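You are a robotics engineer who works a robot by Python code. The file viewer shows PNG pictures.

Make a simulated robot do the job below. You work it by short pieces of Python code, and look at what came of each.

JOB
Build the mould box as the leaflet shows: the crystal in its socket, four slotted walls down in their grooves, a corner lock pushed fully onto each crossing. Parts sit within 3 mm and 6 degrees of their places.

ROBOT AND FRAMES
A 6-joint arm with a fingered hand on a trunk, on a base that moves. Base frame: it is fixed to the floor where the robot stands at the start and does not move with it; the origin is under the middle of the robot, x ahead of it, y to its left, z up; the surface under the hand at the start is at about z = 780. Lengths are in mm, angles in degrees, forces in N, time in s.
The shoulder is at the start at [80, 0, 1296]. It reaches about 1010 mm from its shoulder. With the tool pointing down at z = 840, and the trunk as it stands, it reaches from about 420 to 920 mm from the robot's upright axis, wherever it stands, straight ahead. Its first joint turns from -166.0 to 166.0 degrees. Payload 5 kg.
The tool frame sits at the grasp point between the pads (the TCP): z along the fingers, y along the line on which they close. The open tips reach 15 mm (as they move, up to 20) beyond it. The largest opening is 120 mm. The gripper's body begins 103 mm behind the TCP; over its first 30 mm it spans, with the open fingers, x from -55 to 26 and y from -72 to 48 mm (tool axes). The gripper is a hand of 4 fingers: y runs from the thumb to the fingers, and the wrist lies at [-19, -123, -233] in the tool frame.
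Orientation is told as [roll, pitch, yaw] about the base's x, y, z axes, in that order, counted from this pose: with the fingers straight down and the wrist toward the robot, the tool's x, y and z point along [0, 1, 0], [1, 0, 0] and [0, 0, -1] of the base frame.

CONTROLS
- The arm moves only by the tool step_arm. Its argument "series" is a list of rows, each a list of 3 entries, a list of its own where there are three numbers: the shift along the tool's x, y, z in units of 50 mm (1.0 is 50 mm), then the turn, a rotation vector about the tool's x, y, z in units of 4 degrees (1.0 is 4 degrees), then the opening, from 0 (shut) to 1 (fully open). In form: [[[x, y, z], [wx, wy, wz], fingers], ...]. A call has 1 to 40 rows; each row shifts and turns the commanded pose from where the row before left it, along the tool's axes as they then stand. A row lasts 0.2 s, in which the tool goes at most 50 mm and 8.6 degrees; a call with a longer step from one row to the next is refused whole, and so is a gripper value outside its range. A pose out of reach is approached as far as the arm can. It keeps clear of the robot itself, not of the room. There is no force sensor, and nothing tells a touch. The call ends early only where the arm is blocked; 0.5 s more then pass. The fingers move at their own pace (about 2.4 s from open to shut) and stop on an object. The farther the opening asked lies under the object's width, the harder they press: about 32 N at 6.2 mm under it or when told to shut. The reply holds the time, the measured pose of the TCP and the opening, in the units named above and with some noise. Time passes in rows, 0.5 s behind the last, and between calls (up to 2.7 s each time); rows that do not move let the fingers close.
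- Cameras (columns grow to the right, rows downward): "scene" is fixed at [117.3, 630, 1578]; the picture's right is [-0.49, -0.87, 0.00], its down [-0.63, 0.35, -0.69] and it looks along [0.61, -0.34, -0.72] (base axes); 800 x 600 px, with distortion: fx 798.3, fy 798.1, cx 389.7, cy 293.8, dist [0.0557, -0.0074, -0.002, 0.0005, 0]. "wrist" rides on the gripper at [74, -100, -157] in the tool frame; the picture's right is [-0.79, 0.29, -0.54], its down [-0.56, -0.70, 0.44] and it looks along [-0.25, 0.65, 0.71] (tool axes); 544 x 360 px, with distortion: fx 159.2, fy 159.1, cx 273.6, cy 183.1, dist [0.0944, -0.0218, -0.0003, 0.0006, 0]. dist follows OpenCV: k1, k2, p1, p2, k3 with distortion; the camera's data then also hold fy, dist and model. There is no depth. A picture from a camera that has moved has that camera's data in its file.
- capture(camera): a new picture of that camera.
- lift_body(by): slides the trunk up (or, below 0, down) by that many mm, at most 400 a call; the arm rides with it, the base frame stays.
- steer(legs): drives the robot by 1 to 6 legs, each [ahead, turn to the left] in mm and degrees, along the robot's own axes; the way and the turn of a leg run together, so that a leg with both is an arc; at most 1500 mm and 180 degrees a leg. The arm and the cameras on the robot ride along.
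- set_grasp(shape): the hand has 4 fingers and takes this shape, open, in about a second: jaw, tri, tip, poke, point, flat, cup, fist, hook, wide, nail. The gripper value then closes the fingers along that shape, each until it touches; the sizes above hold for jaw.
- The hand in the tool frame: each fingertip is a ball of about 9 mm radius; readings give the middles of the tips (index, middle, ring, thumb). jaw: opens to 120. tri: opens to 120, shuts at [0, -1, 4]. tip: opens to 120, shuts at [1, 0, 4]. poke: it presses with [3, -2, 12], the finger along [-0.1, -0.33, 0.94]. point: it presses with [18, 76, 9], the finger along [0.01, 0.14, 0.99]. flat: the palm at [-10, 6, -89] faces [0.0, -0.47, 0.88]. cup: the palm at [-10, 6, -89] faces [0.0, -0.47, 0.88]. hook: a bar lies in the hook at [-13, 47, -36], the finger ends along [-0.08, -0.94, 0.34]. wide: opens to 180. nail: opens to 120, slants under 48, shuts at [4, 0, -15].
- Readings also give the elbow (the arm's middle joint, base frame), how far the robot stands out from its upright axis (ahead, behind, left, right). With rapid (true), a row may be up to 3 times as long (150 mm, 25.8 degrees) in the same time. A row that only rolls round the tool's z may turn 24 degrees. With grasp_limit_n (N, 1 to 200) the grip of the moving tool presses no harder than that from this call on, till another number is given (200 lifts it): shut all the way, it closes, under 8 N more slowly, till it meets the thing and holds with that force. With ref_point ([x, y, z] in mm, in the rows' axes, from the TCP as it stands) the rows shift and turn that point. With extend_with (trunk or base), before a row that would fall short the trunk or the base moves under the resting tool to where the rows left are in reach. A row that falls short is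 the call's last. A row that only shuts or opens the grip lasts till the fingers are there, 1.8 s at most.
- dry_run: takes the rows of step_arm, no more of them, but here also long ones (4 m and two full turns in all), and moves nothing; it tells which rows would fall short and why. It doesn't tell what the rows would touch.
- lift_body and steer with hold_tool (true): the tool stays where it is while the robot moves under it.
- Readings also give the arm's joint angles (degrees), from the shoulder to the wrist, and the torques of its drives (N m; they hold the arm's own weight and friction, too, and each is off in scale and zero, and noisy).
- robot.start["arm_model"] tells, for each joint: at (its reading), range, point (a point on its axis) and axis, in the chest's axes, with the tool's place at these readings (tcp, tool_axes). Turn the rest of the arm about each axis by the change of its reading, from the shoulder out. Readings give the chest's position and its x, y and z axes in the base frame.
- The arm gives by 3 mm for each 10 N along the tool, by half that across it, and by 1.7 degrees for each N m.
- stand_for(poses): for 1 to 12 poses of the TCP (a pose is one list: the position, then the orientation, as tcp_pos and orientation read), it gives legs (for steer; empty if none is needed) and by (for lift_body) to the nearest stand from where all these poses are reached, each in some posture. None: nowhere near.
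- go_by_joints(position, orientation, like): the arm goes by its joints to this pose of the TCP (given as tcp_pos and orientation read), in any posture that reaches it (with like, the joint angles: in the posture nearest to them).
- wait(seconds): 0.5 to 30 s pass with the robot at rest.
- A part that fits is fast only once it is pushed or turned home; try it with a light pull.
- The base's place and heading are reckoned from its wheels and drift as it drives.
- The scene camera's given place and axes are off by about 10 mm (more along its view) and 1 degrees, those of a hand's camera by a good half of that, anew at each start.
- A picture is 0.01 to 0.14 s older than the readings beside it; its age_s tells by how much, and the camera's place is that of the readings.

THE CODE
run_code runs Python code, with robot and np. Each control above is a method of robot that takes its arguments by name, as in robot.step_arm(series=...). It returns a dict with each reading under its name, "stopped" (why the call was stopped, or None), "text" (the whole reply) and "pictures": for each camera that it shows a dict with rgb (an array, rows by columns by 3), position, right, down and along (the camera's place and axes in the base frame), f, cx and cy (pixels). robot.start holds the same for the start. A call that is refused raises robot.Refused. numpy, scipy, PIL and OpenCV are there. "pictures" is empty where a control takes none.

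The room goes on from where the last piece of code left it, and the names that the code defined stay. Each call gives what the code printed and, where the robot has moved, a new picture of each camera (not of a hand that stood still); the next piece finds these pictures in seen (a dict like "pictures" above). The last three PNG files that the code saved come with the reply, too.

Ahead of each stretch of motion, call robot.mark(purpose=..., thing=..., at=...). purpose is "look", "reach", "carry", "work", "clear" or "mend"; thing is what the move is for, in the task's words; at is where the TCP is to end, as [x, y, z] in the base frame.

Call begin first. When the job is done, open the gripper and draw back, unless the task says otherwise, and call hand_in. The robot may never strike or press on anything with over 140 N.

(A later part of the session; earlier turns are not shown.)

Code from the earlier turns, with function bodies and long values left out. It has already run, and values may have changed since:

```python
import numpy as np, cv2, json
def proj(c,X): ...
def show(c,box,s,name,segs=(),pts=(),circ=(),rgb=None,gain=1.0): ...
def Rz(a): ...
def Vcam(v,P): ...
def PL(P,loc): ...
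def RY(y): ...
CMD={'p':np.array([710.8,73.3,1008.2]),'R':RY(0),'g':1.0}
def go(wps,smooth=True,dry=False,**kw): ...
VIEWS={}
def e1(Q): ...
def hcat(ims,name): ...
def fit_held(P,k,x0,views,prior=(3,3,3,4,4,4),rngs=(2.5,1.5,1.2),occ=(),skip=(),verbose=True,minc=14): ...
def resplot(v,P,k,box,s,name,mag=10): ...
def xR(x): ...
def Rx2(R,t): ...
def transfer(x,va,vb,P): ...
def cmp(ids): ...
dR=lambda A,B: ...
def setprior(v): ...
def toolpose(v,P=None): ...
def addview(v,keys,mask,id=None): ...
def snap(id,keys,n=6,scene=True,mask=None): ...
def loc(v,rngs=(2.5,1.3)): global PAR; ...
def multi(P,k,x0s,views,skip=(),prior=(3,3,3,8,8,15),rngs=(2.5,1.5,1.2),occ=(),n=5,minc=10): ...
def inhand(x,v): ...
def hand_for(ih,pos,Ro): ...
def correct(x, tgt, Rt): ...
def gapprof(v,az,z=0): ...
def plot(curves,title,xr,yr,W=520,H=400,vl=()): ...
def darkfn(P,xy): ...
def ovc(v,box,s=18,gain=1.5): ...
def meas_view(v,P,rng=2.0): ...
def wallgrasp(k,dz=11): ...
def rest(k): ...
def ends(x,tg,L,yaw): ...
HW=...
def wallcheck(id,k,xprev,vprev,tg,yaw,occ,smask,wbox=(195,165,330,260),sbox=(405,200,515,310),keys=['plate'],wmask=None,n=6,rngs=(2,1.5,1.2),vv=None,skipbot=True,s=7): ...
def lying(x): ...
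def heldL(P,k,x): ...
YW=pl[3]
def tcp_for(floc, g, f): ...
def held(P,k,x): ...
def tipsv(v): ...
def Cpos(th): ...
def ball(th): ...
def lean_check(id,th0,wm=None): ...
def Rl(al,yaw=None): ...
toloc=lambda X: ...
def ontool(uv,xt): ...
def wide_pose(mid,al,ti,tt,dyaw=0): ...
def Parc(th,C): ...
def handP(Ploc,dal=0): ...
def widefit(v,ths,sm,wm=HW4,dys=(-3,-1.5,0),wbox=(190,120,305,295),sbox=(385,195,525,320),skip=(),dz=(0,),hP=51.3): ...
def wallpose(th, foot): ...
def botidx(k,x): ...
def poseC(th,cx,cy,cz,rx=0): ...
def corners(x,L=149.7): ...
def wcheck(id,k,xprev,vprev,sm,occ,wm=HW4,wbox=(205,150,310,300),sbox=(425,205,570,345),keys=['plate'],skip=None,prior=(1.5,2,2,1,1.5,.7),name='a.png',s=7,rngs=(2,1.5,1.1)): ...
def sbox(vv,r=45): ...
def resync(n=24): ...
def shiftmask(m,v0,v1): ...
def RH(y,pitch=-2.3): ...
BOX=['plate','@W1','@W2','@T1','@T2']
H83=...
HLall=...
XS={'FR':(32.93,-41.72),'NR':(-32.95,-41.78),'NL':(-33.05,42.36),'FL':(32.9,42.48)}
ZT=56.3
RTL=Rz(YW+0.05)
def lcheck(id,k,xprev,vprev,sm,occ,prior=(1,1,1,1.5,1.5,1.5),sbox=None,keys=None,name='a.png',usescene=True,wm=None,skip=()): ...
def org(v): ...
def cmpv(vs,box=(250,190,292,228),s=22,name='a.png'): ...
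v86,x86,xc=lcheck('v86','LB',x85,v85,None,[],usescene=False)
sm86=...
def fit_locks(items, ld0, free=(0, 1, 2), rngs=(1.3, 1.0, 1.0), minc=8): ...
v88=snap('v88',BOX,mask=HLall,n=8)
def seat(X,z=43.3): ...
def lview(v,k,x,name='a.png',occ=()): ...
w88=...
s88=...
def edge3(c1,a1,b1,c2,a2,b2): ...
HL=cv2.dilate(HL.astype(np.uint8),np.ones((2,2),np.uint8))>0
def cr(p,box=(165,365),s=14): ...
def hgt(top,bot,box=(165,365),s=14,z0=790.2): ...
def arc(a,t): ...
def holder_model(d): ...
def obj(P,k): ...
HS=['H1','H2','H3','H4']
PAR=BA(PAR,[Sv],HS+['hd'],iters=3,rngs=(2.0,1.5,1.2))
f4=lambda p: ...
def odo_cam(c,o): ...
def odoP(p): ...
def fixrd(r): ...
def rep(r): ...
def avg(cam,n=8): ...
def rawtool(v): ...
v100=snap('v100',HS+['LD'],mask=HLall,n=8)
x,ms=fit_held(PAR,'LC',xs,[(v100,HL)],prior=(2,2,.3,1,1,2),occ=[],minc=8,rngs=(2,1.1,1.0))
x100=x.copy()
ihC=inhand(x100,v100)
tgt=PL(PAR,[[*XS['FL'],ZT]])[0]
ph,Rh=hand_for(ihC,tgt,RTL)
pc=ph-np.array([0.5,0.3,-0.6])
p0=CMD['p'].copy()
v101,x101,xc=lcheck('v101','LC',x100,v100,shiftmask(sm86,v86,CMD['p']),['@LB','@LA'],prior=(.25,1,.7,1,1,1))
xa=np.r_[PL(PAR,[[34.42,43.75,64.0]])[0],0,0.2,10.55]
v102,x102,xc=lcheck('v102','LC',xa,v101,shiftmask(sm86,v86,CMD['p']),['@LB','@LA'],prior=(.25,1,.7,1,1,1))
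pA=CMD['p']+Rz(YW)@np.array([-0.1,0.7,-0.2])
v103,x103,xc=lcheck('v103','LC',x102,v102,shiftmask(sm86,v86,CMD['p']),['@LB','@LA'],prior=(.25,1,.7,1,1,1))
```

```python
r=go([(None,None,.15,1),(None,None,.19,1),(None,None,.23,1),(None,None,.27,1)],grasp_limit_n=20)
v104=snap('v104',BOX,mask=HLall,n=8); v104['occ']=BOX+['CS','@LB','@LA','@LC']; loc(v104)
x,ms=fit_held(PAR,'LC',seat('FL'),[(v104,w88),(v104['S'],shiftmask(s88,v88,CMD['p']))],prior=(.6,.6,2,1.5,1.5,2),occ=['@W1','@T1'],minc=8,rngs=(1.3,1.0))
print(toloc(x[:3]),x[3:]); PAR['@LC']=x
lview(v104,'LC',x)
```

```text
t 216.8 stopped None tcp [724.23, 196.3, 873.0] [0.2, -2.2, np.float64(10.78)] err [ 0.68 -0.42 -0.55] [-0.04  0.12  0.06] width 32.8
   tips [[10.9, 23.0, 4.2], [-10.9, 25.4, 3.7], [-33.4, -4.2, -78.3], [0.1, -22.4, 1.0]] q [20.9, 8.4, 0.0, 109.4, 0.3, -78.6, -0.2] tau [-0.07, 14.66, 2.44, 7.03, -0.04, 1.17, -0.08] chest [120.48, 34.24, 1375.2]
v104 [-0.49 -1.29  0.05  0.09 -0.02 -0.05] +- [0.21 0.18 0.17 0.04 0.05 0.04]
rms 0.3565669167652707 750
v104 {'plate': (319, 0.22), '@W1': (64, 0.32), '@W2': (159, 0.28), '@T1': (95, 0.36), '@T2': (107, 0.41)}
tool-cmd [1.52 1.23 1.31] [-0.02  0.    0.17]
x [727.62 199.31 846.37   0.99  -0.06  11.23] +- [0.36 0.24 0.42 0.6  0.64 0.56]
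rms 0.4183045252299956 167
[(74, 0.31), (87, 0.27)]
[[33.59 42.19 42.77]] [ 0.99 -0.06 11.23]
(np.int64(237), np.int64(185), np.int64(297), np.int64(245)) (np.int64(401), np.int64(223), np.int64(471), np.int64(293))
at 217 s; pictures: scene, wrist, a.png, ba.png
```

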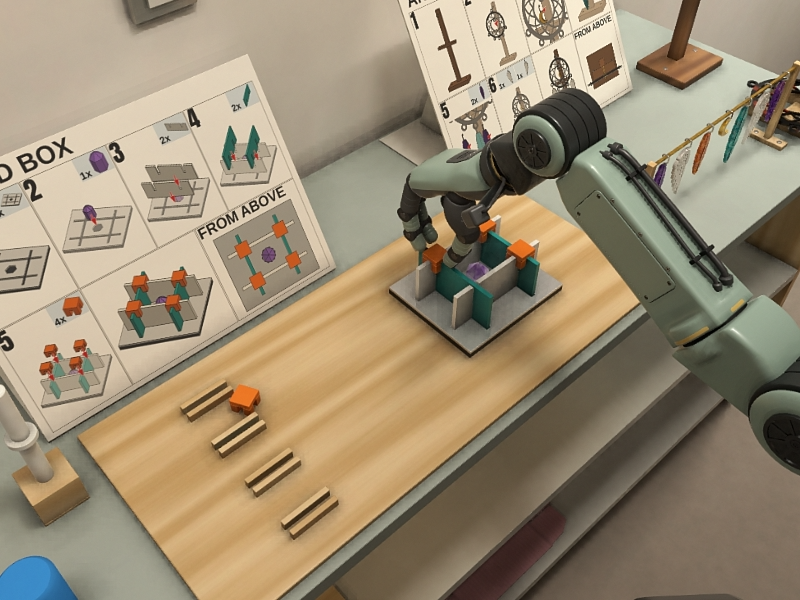

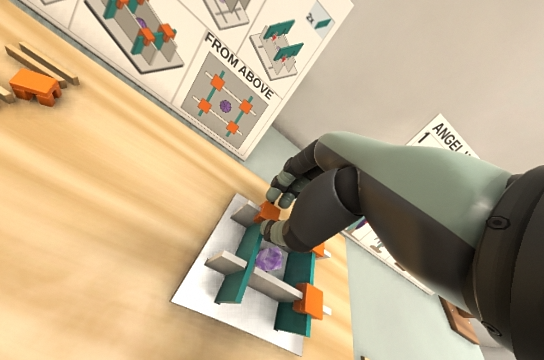

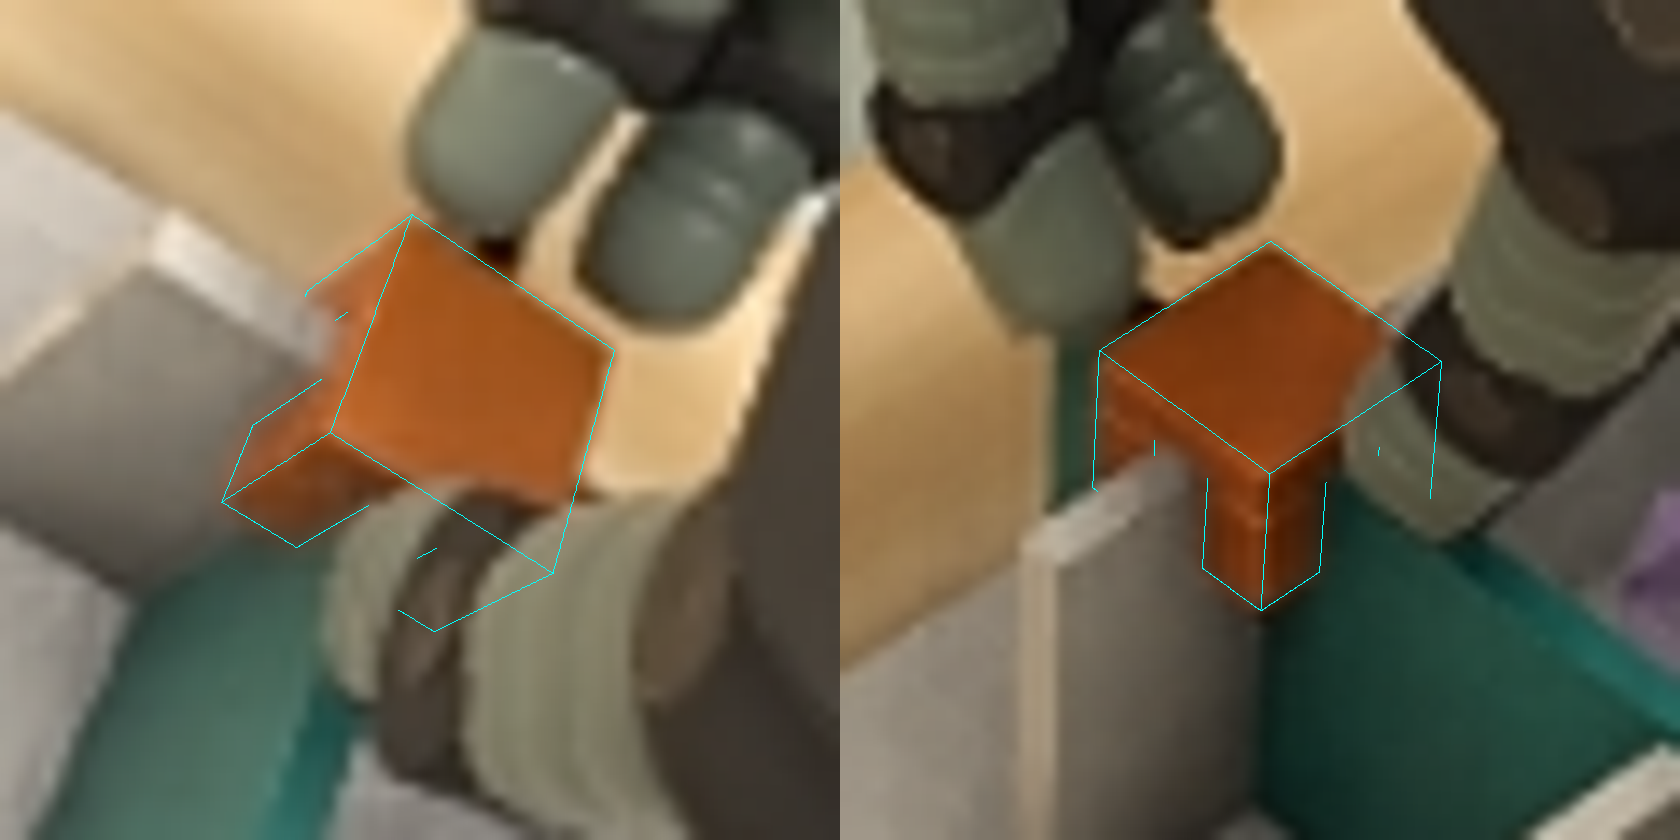

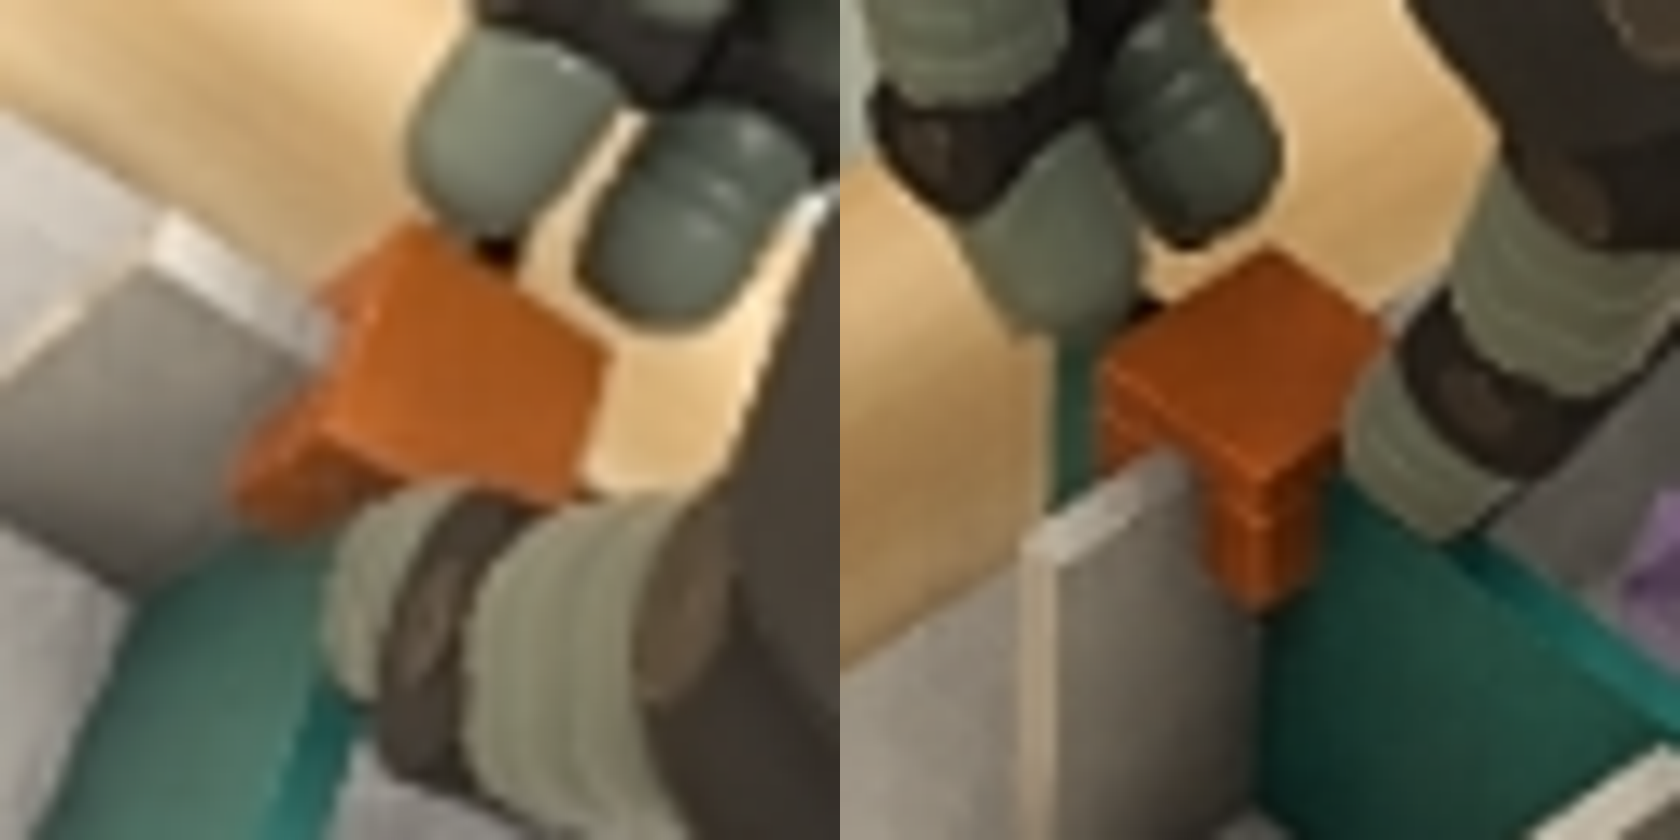

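```python
pc=PL(PAR,[[33.0,42.3,79.0]])[0]-np.array([1.6,1.2,0.9])
Rp=RH(YW+0.5,-2.2)
print(pc-CMD['p'])
robot.mark(purpose='work',thing='third corner lock',at=[round(float(a),1) for a in pc])
r=go([(pc+[0,0,3.5],Rp,.27,2),(None,None,.27,1),(None,None,0,1),(pc-[0,0,5],None,0,2),(pc-[0.7,0.9,18],None,0,3)],grasp_limit_n=20)
v105=snap('v105',BOX,mask=HLall|HW,n=6); v105['occ']=BOX+['CS','@LB','@LA','@LC']; loc(v105)
lview(v105,'LC',PAR['@LC'])
print(toloc(tipsv(v105)))
ims=[]
for k in ('v66','v67','v68','v69','v70','v71','v72','v73','v74','v75'):
    v=VIEWS[k]; print(k,v['rd']['orientation'],v['rd']['tcp_pos'],v['rd']['shape'])
```

```text
[1.87 1.38 8.14]
t 220.8 stopped None tcp [725.03, 197.1, 880.3] [0.2, -3.0, np.float64(10.78)] err [ 0.31 -0.11 16.61] [ 0.35 -0.75 -0.11] width 0.1
   tips [[12.1, 4.5, 4.6], [-11.7, 3.2, 4.3], [-33.2, -6.5, -76.9], [1.1, -4.1, 1.8]] q [20.9, 8.7, 0.0, 109.4, 0.4, -78.2, -0.3] tau [1.28, 1.17, 2.27, -4.97, -0.76, -1.41, -0.43] chest [115.67, 35.61, 1374.2]
v105 [ 0.64 -0.97 -0.28  0.13  0.06 -0.04] +- [0.22 0.22 0.2  0.05 0.05 0.05]
rms 0.4461190575493112 529
v105 {'plate': (240, 0.3), '@W1': (62, 0.41), '@W2': (67, 0.64), '@T1': (79, 0.41), '@T2': (75, 0.28)}
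tool-cmd [ 0.45  1.06 16.68] [ 0.22 -0.9  -0.02]
(np.int64(235), np.int64(186), np.int64(295), np.int64(246)) (np.int64(401), np.int64(223), np.int64(471), np.int64(293))
[[ 35.63  53.75  72.44]
 [ 34.52  29.94  72.65]
 [ 20.59   8.27 153.18]
 [ 26.99  42.68  74.76]]
v66 [-0.1, 0.2, -36.2] [593.2, 275.0, 842.8] tri
v67 [0.0, 0.2, -36.2] [593.0, 275.0, 852.7] tri
v68 [0.0, -2.9, -79.5] [710.3, 112.6, 924.4] tri
v69 [-0.6, -2.6, -79.5] [711.4, 110.0, 887.7] tri
v70 [0.0, -2.2, -79.4] [708.6, 111.4, 859.2] tri
v71 [-0.4, -2.7, -79.3] [710.4, 112.9, 854.8] tri
v72 [-0.5, -2.7, -79.3] [710.6, 112.9, 854.9] tri
v73 [-0.5, -2.7, -79.3] [711.0, 110.9, 854.2] tri
v74 [-0.4, -2.7, -79.3] [709.9, 112.1, 851.4] tri
v75 [-0.4, -3.0, 10.9] [653.6, 512.1, 873.6] tri
at 221 s; pictures: scene, wrist, a.png, ba.png
```

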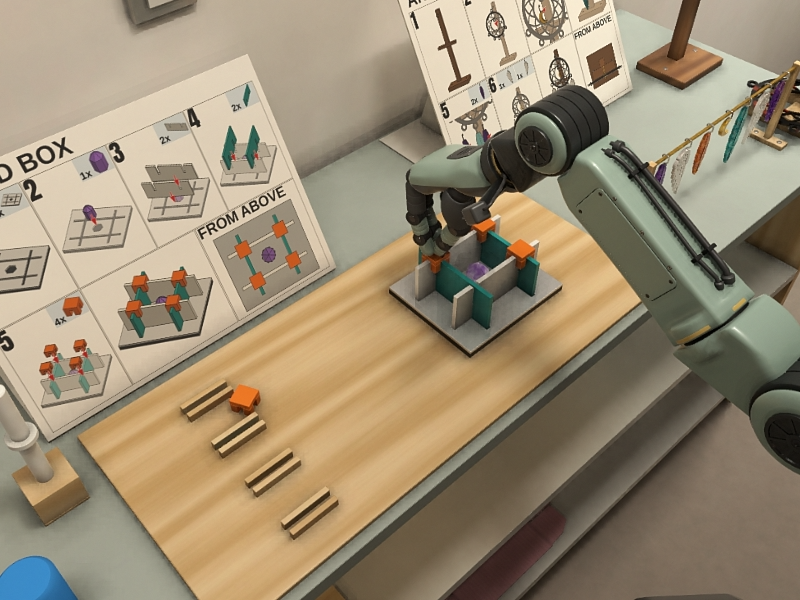

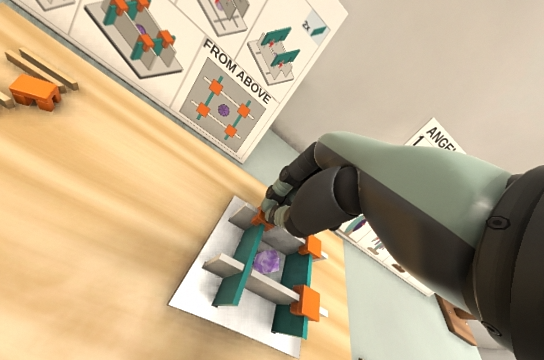

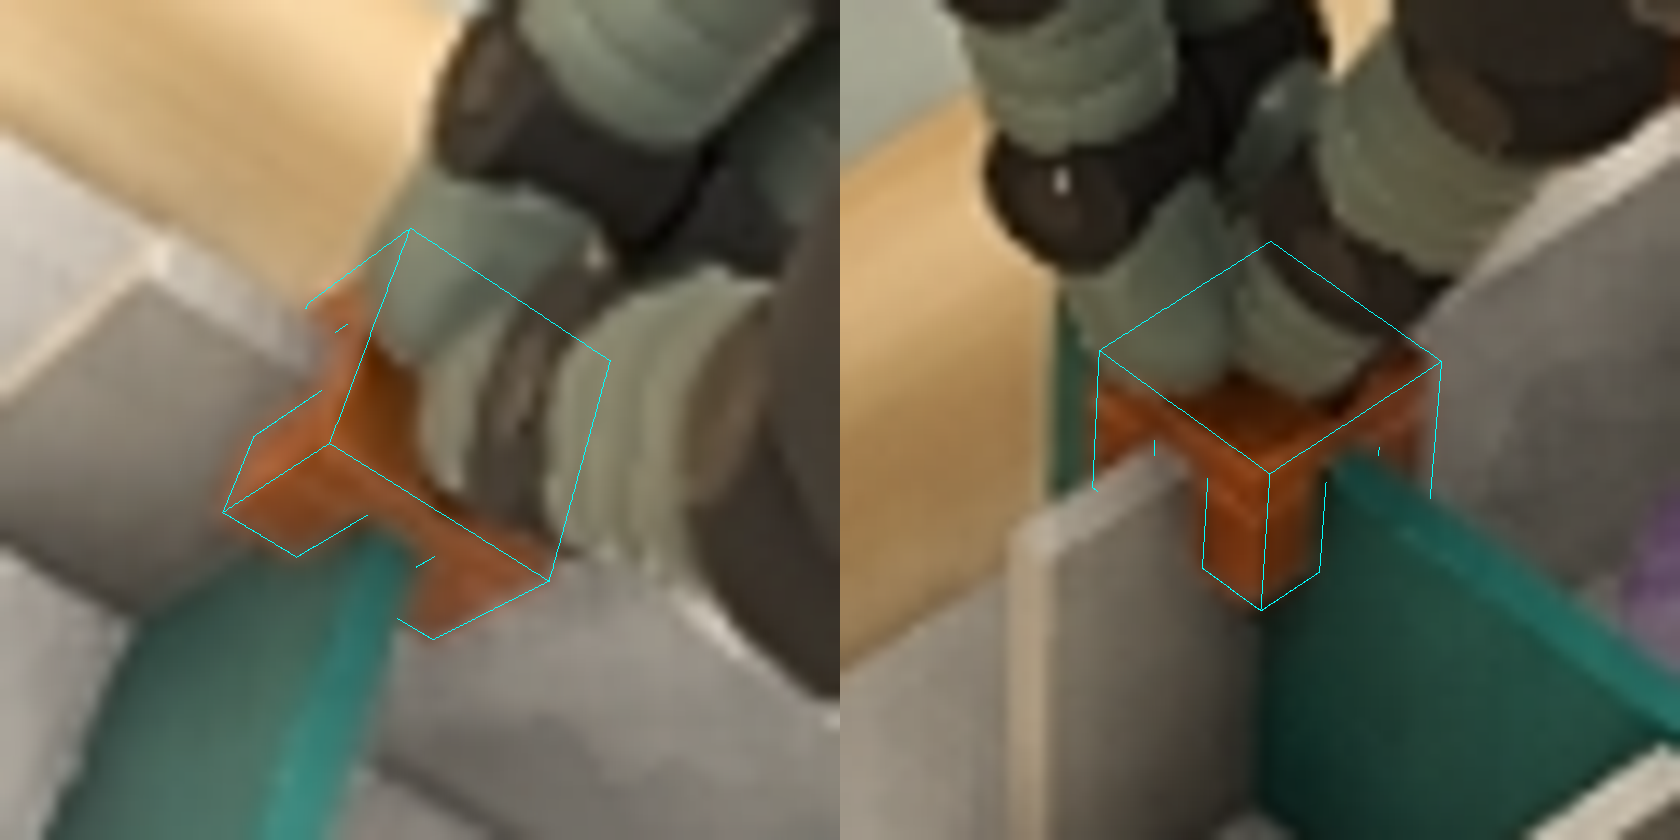

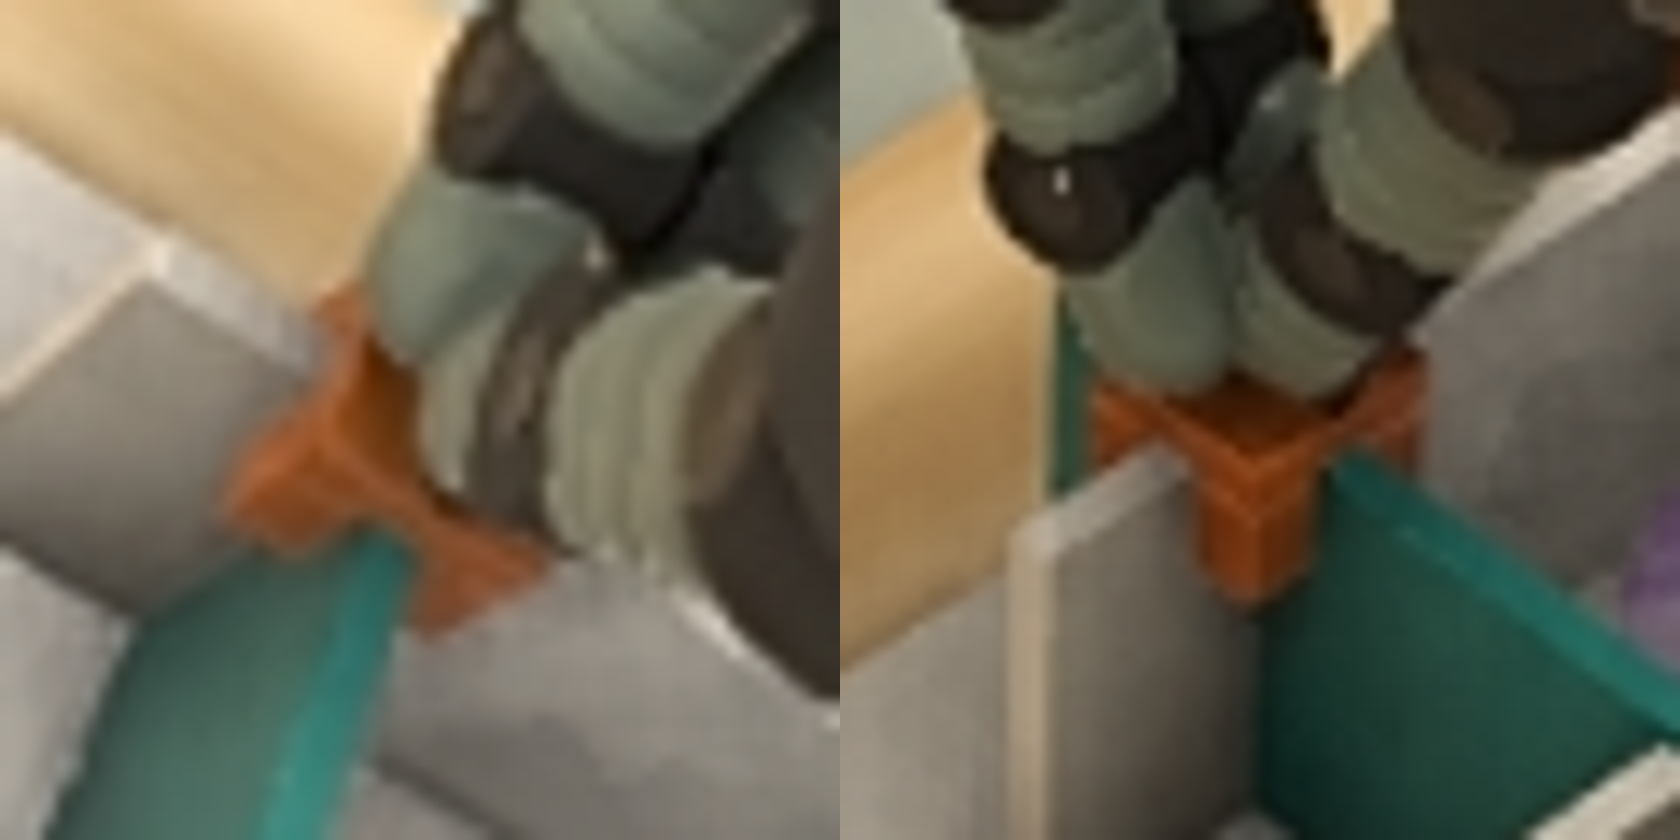

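```python
ims=[]
for k in ('v66','v68','v99'):
    v=VIEWS[k]; tp=tipsv(v)[3]; c=Vcam(v['S'],PAR); u=proj(c,tp)[0].round().astype(int)
    ims.append(show(c,(u[0]-25,u[1]-30,u[0]+25,u[1]+20),12,None,circ=[(tp,9)],gain=1.6))
hcat(ims,'a.png')
```

```text
at 221 s; pictures: a.png
```

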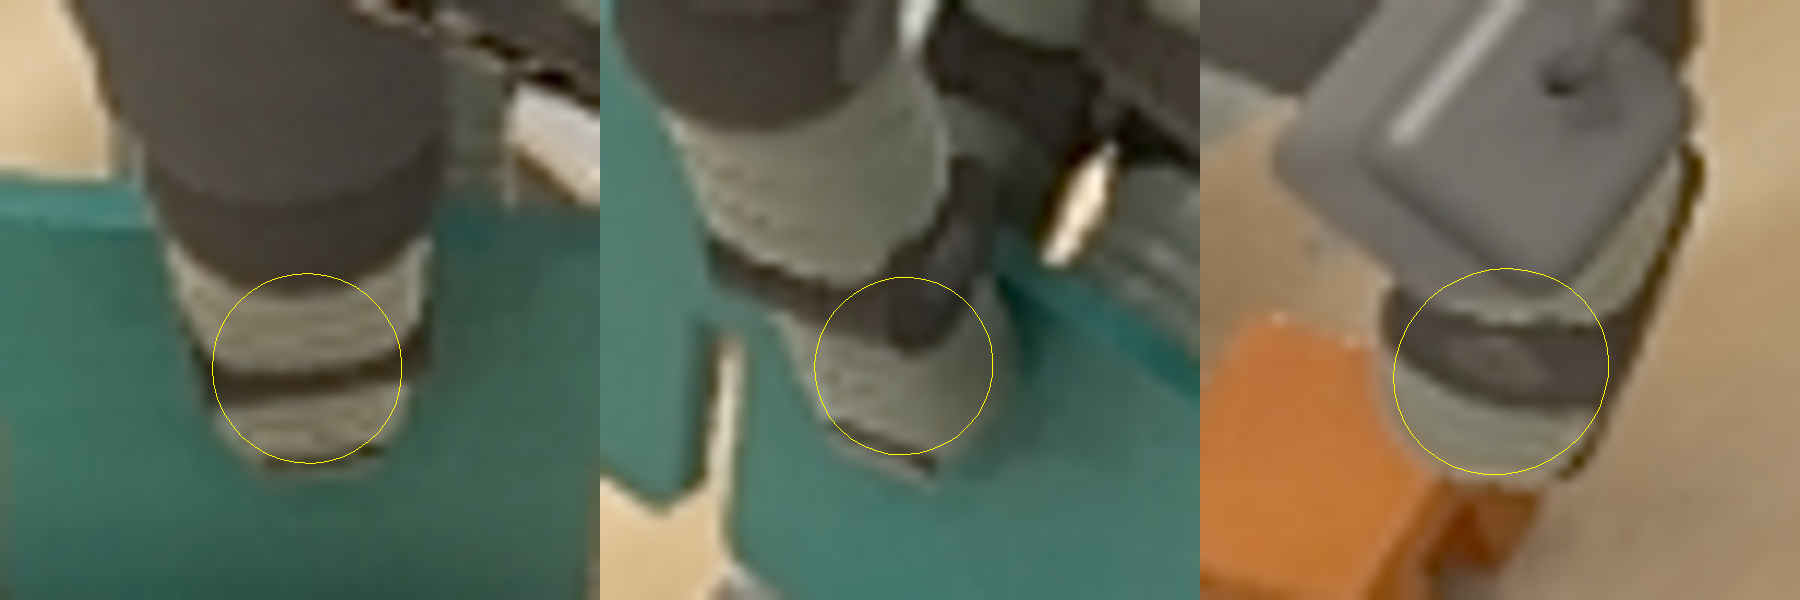

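```python
p0=np.array([725.3,198.2,892.])
robot.mark(purpose='clear',thing='third corner lock',at=p0.tolist())
r=go([(p0-[0,0,12],None,0,3),(p0,None,0,1)])
RD=RH(PAR['LD'][2]-94); ex_,ey_=RD[:,0]*[1,1,0],RD[:,1]*[1,1,0]
gD=np.r_[PAR['LD'][:2],810.3]+1.4*ex_+0.3*ey_
print(gD,ex_@Rz(10.5))
robot.mark(purpose='reach',thing='fourth corner lock',at=[round(float(a),1) for a in gD])
r=go([(np.array([718,270,894.]),RH(-8),.15,3),(gD+[1,-20,50],RH(-50),.28,6),(gD+[0,0,26]-[1,0.6,0],RD,.28,3)])
v106=snap('v106',HS+['LD'],mask=H83,n=8); v106['occ']=HS+['LD']; loc(v106)
lview(v106,'LD',rest('LD'))
print('tips',((tipsv(v106)-rest('LD')[:3])@Rz(10.5)).round(1).tolist(),'in lock',((tipsv(v106)-rest('LD')[:3])@xR(rest('LD'))).round(1).tolist())
```

```text
t 222.1 stopped None tcp [726.73, 196.92, 893.4] [-0.2, -2.2, np.float64(10.88)] err [ 1.43 -1.28  1.4 ] [-0.2  -0.04 -0.03] width 0.1
   tips [[12.1, 4.5, 4.6], [-11.7, 3.2, 4.3], [-32.1, -4.5, -76.7], [1.1, -4.1, 1.8]] q [20.6, 9.8, 0.0, 111.1, -0.1, -81.6, -0.1] tau [0.18, 15.92, 2.31, 7.16, -0.11, 1.23, 0.06] chest [120.68, 34.54, 1374.7]
[695.12 487.2  810.3 ] [0.91 0.41 0.  ]
t 225.0 stopped None tcp [694.94, 485.71, 836.5] [-0.2, -2.7, np.float64(-55.22)] err [ 0.82 -0.89  0.2 ] [-0.44 -0.06 -0.08] width 32.4
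   tips [[10.8, 26.1, 4.9], [-10.9, 25.7, 3.9], [-33.0, -8.3, -65.0], [-0.9, -27.2, 4.6]] q [-19.4, 45.9, 0.0, 41.1, -38.2, -98.0, 104.2] tau [0.87, 27.89, 2.83, 6.45, -1.39, -0.36, -0.03] chest [120.29, 33.24, 1375.7]
v106 [-1.75 -0.03 -0.18 -0.01 -0.12  0.03] +- [0.25 0.21 0.24 0.06 0.06 0.06]
rms 0.31979399098682487 525
v106 {'H1': (116, 0.24), 'H2': (85, 0.21), 'H3': (183, 0.23), 'H4': (111, 0.26), 'LD': (24, 0.45)}
tool-cmd [ 2.17  0.03 -0.38] [-0.35 -0.07 -0.12]
(np.int64(231), np.int64(192), np.int64(291), np.int64(252)) (np.int64(210), np.int64(365), np.int64(280), np.int64(435))
tips [[23.1, -20.0, 42.0], [3.1, -28.5, 43.0], [-32.1, -3.7, 110.4], [-9.5, 23.7, 39.9]] in lock [[10.8, -28.6, 42.0], [-10.8, -26.6, 43.0], [-30.0, 12.0, 110.4], [3.0, 25.4, 39.9]]
at 225 s; pictures: scene, wrist, a.png, ba.png
```

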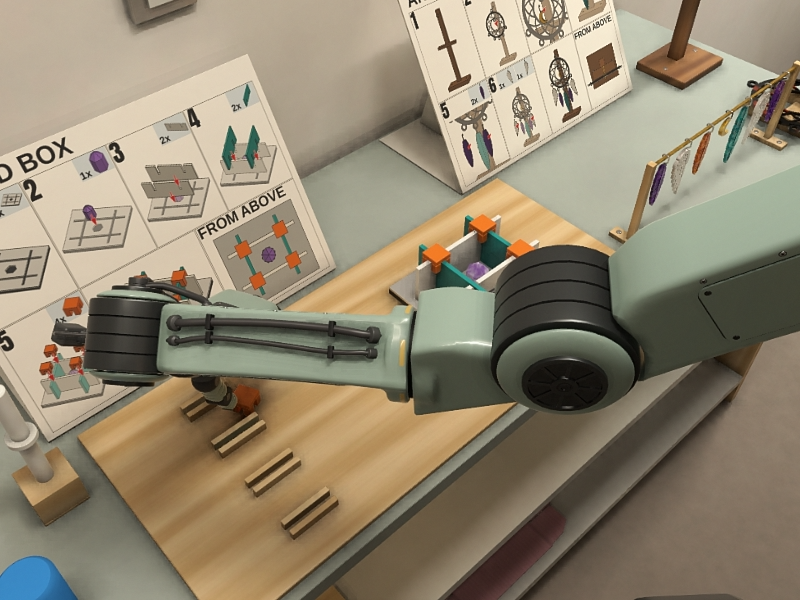

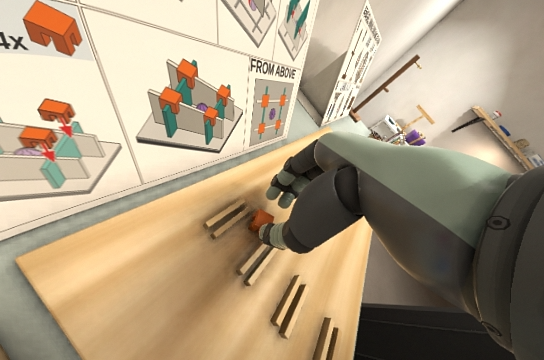

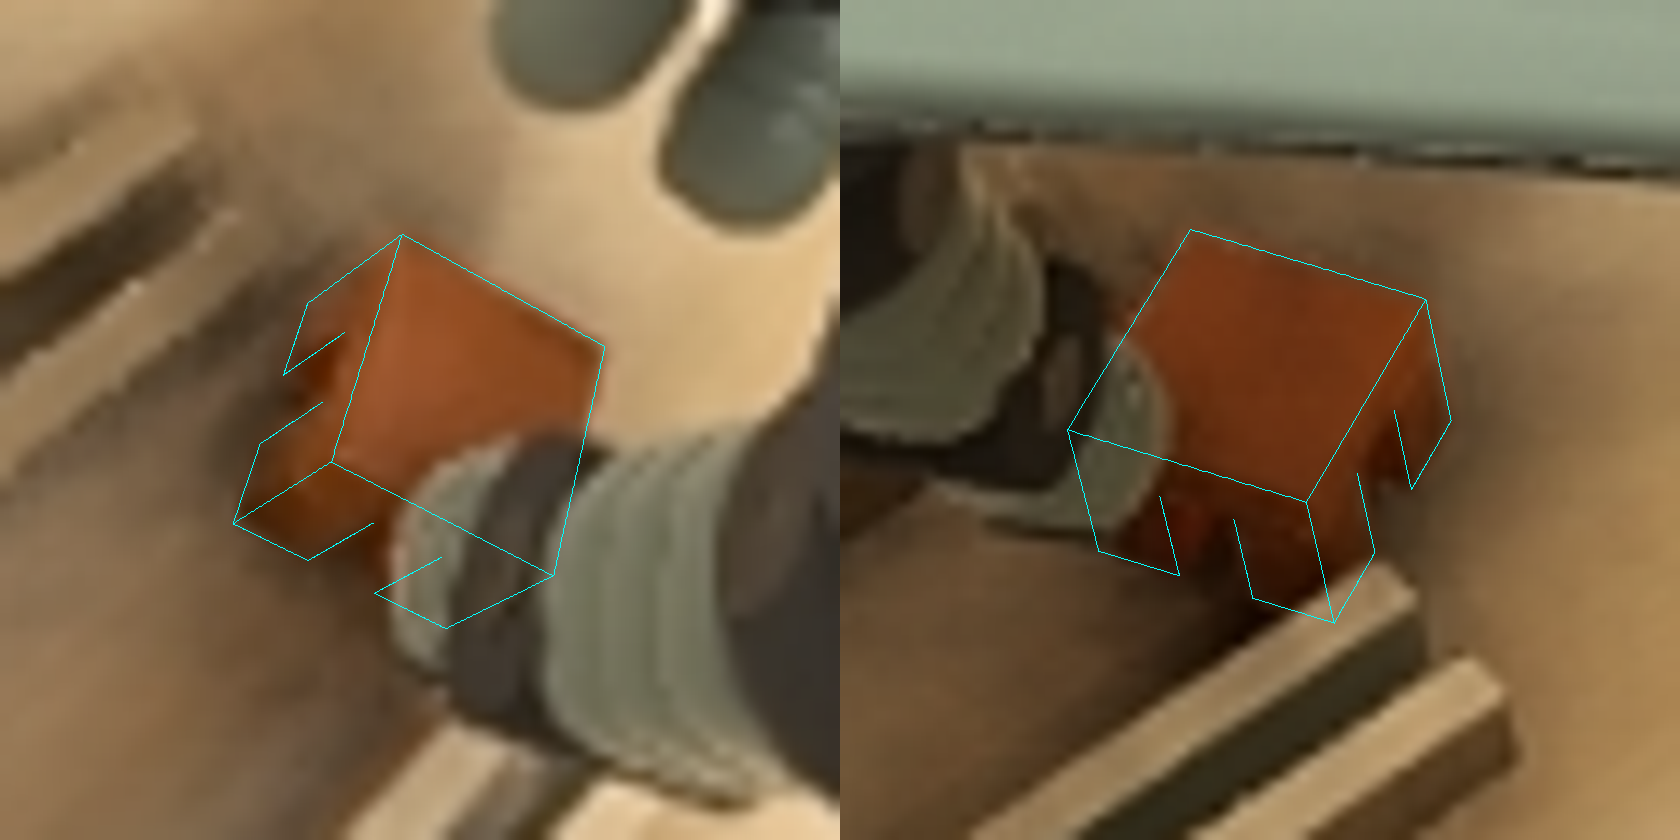

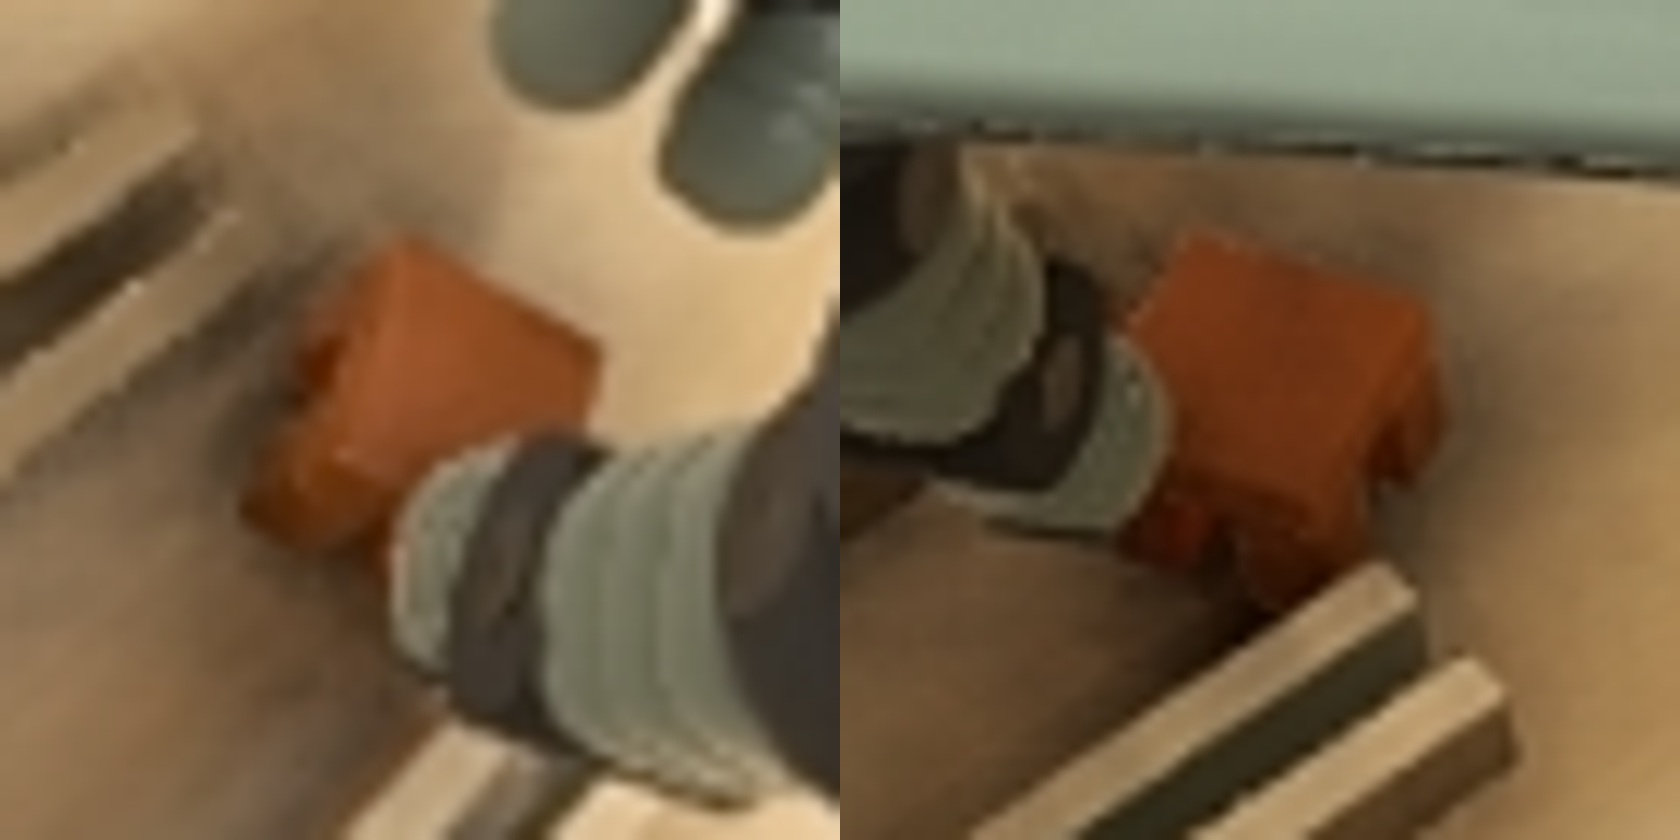

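```python
pg=CMD['p']-0.4*ey_+[0,0,-25.8]
print(pg)
r=go([(pg+[0,0,10],None,.28,2),(pg,None,.28,2),(None,None,.28,1),(None,None,.24,1),(None,None,0,1)],grasp_limit_n=20)
v107=snap('v107',HS,mask=HLall,n=10); v107['occ']=HS+['LD']; loc(v107)
print('tips',((tipsv(v107)-rest('LD')[:3])@Rz(10.5)).round(1).tolist(),'in lock',((tipsv(v107)-rest('LD')[:3])@xR(rest('LD'))).round(1).tolist())
xs=rest('LD'); xs[5]-=92; xs[:3]+=Rz(xs[5])@[1.5,0,0.2]
x,ms=fit_held(PAR,'LD',xs,[(v107,HL)],prior=(2,2,.3,1,1,3),occ=[],minc=6,rngs=(2,1.1,1.0)); print(inhand(x,v107))
lview(v107,'LD',x)
```

```text
[693.89 486.93 810.5 ]
t 227.7 stopped None tcp [693.54, 484.7, 809.1] [-0.2, -2.5, np.float64(-55.22)] err [-0.35 -2.23 -1.4 ] [-0.28  0.05 -0.08] width 25.1
   tips [[10.4, 21.8, 3.8], [-11.8, 21.8, 4.1], [-33.6, -7.7, -73.4], [1.0, -17.3, 2.8]] q [-19.4, 47.7, 0.0, 33.3, -37.8, -93.1, 108.0] tau [0.39, 28.73, 2.28, 5.47, -1.42, -0.36, -0.04] chest [120.29, 32.94, 1375.7]
v107 [-1.89 -0.38 -0.25  0.03 -0.13  0.02] +- [0.22 0.2  0.22 0.06 0.06 0.06]
rms 0.33645930755780395 503
v107 {'H1': (124, 0.26), 'H2': (68, 0.18), 'H3': (194, 0.24), 'H4': (111, 0.31)}
tool-cmd [ 2.06 -0.02 -0.48] [-0.22 -0.   -0.13]
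tips [[20.6, -15.9, 17.0], [0.4, -25.0, 16.7], [-32.8, -3.9, 92.9], [-4.0, 15.9, 16.3]] in lock [[10.6, -23.8, 17.0], [-11.5, -22.2, 16.7], [-30.7, 12.1, 92.9], [4.1, 15.9, 16.3]]
x [695.58 484.4  790.37  -0.03   0.09 -55.19] +- [0.21 0.4  0.29 0.69 0.9  0.73]
rms 0.427262977795509 76
[(70, 0.3)]
(array([-1.7 ,  1.  , 19.72]), array([[ 0.  ,  1.  , -0.  ],
       [ 1.  , -0.  ,  0.04],
       [ 0.04, -0.  , -1.  ]]))
(np.int64(242), np.int64(184), np.int64(302), np.int64(244)) (np.int64(211), np.int64(363), np.int64(281), np.int64(433))
at 228 s; pictures: scene, wrist, a.png, ba.png
```

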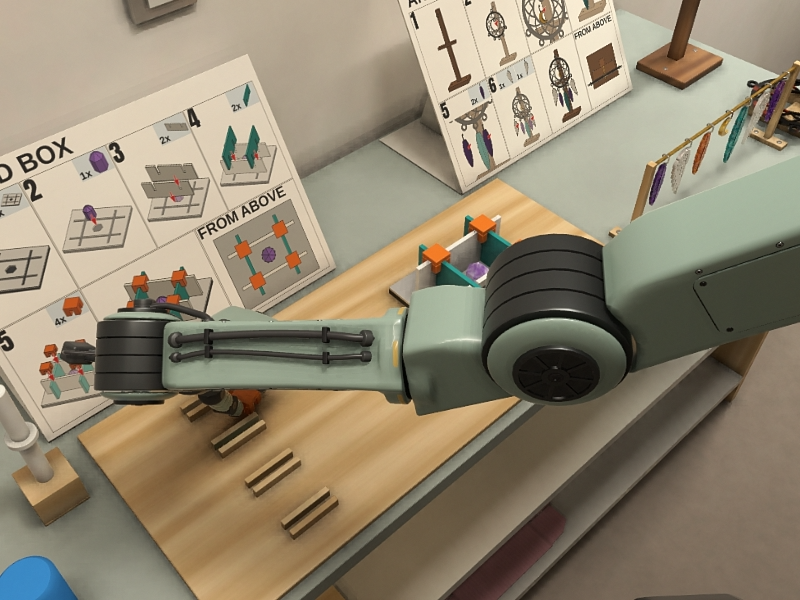

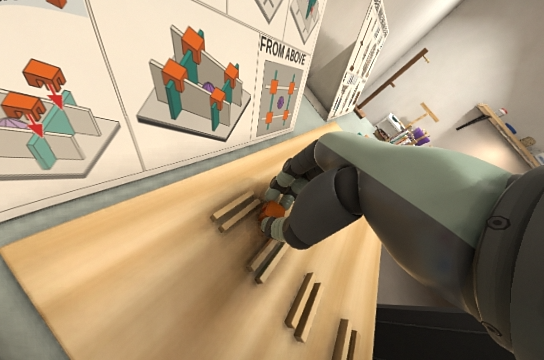

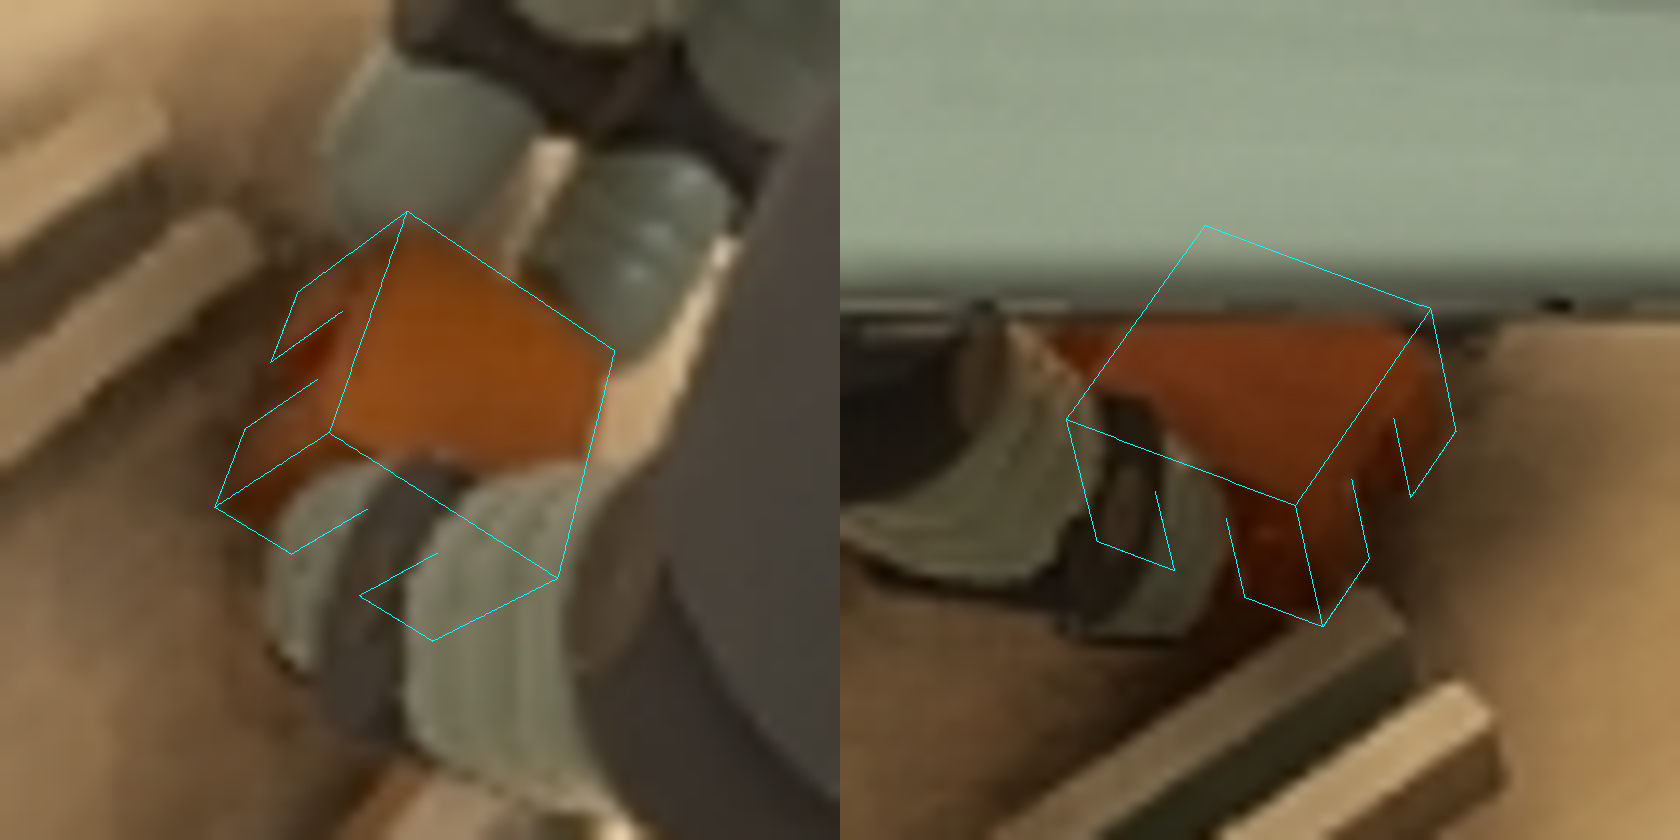

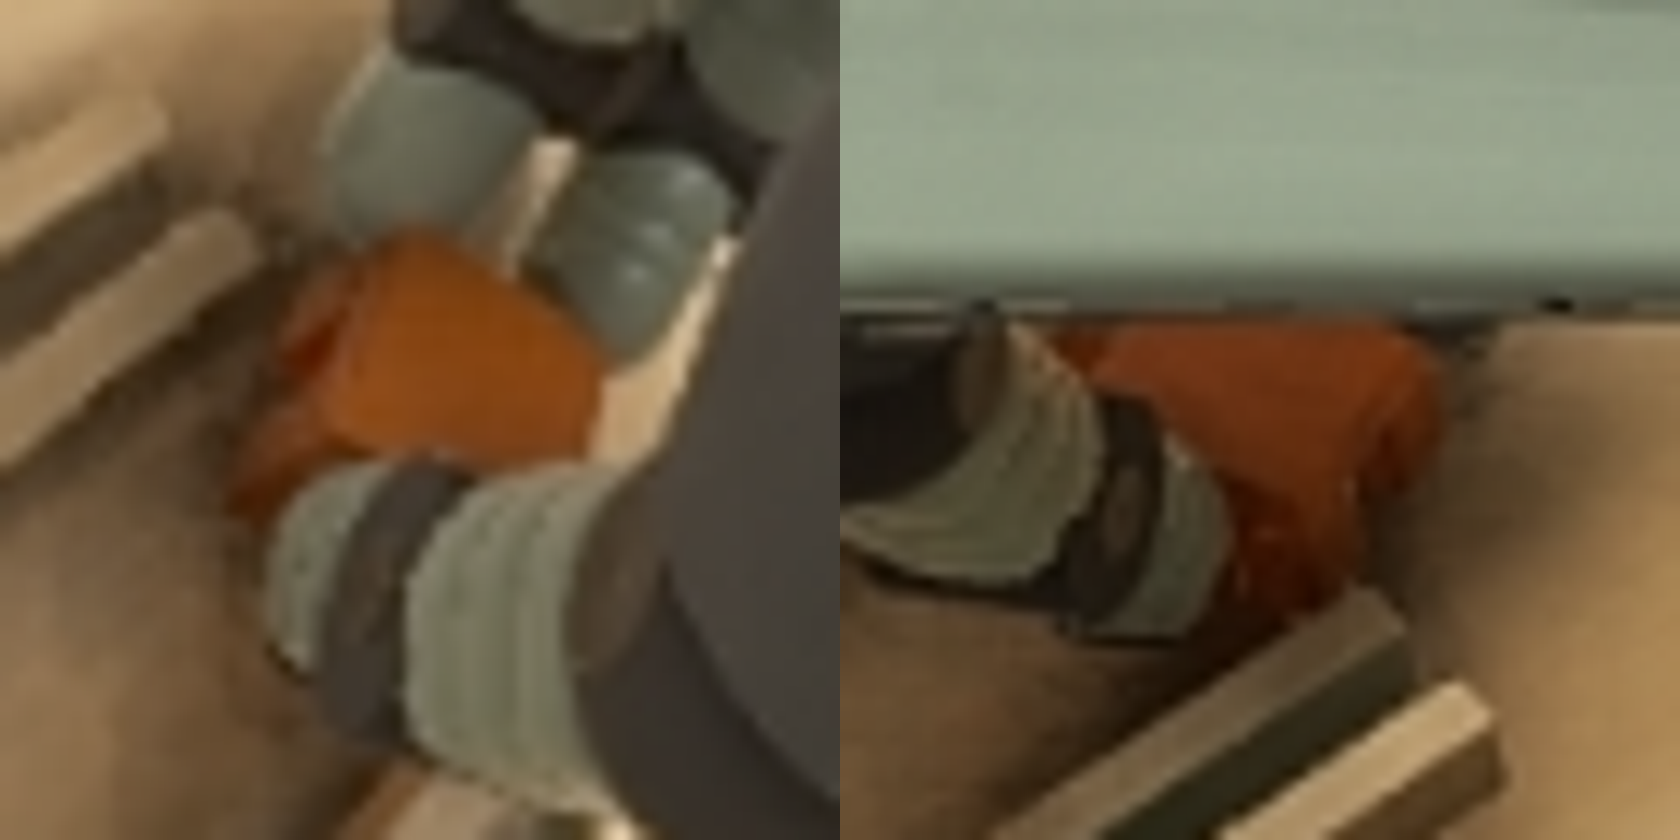

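```python
x107=x.copy(); x107[2]=790.25; x107[3:5]=0
ihD=inhand(x107,v107); print(ihD[0])
tgt=PL(PAR,[[*XS['NL'],ZT]])[0]
ph,Rh=hand_for(ihD,tgt,RTL); print(ph,dR(Rh,RY(YW)))
pc=ph-np.array([1.6,1.4,1.8]); p0=CMD['p'].copy()
robot.mark(purpose='carry',thing='fourth corner lock',at=[round(float(a),1) for a in ph-[0,0,4]])
r=go([(p0+[0,0,6],None,0,1),(p0+[0,-2,26],None,0,2),(np.array([690,445,862.]),RH(-44),0,2),(np.array([668,275,898.]),RH(2),0,7),(pc+[0,20,16],Rh,0,3),(pc+[0,0,5],Rh,0,2)],grasp_limit_n=20)
v108,x108,xc=lcheck('v108','LD',x107,v107,shiftmask(sm86,v86,CMD['p']),['@LB','@LA','@LC'],prior=(.25,1,.7,1,1,1.5))
print(inhand(x108,v108)[0]); cmpv([v107,v108],name='c.png')
```

```text
[-1.7   1.   19.83]
[659.91 188.82 879.66] [ 0.32 -2.46 -0.05]
t 231.7 stopped None tcp [658.41, 184.87, 883.2] [0.0, -2.4, np.float64(10.38)] err [ 0.1  -2.55  0.34] [0.11 0.1  0.03] width 25.1
   tips [[10.4, 21.8, 3.8], [-11.8, 21.8, 4.1], [-33.7, -5.4, -77.1], [1.0, -17.3, 2.8]] q [20.4, 0.1, 0.0, 121.3, -0.5, -82.0, 0.6] tau [-0.02, 11.17, 1.76, 7.63, -0.07, 1.26, 0.08] chest [119.98, 34.74, 1374.7]
v108 [ 0.05 -1.29  0.6   0.21 -0.   -0.09] +- [0.27 0.26 0.27 0.05 0.05 0.05]
rms 0.4569160561287484 354
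v108 {'plate': (188, 0.21), '@W1': (39, 0.56), '@W2': (66, 0.4), '@T1': (15, 0.58), '@T2': (40, 0.41)}
tool-cmd [ 2.09 -0.54  1.71] [0.07 0.03 0.06]
carried [[-32.92  40.39  61.21]] [ 0.07  0.02 10.51]
x [662.5  185.31 864.89   0.98   0.32  10.28] +- [0.21 0.2  0.29 0.51 0.69 0.5 ]
rms 0.48180209984683214 166
[(71, 0.29), (89, 0.37)]
fit [[-32.99  40.18  61.3 ]] [ 0.98  0.32 10.28] tips [[20.0, 12.7, 16.7], [20.1, -9.5, 16.8], [-10.9, -30.1, 97.0], [-19.0, 3.1, 16.0]]
sbox (np.int64(441), np.int64(239), np.int64(511), np.int64(309))
[-1.91  0.93 19.74]
at 232 s; pictures: scene, wrist, a.png, ba.png, c.png
```

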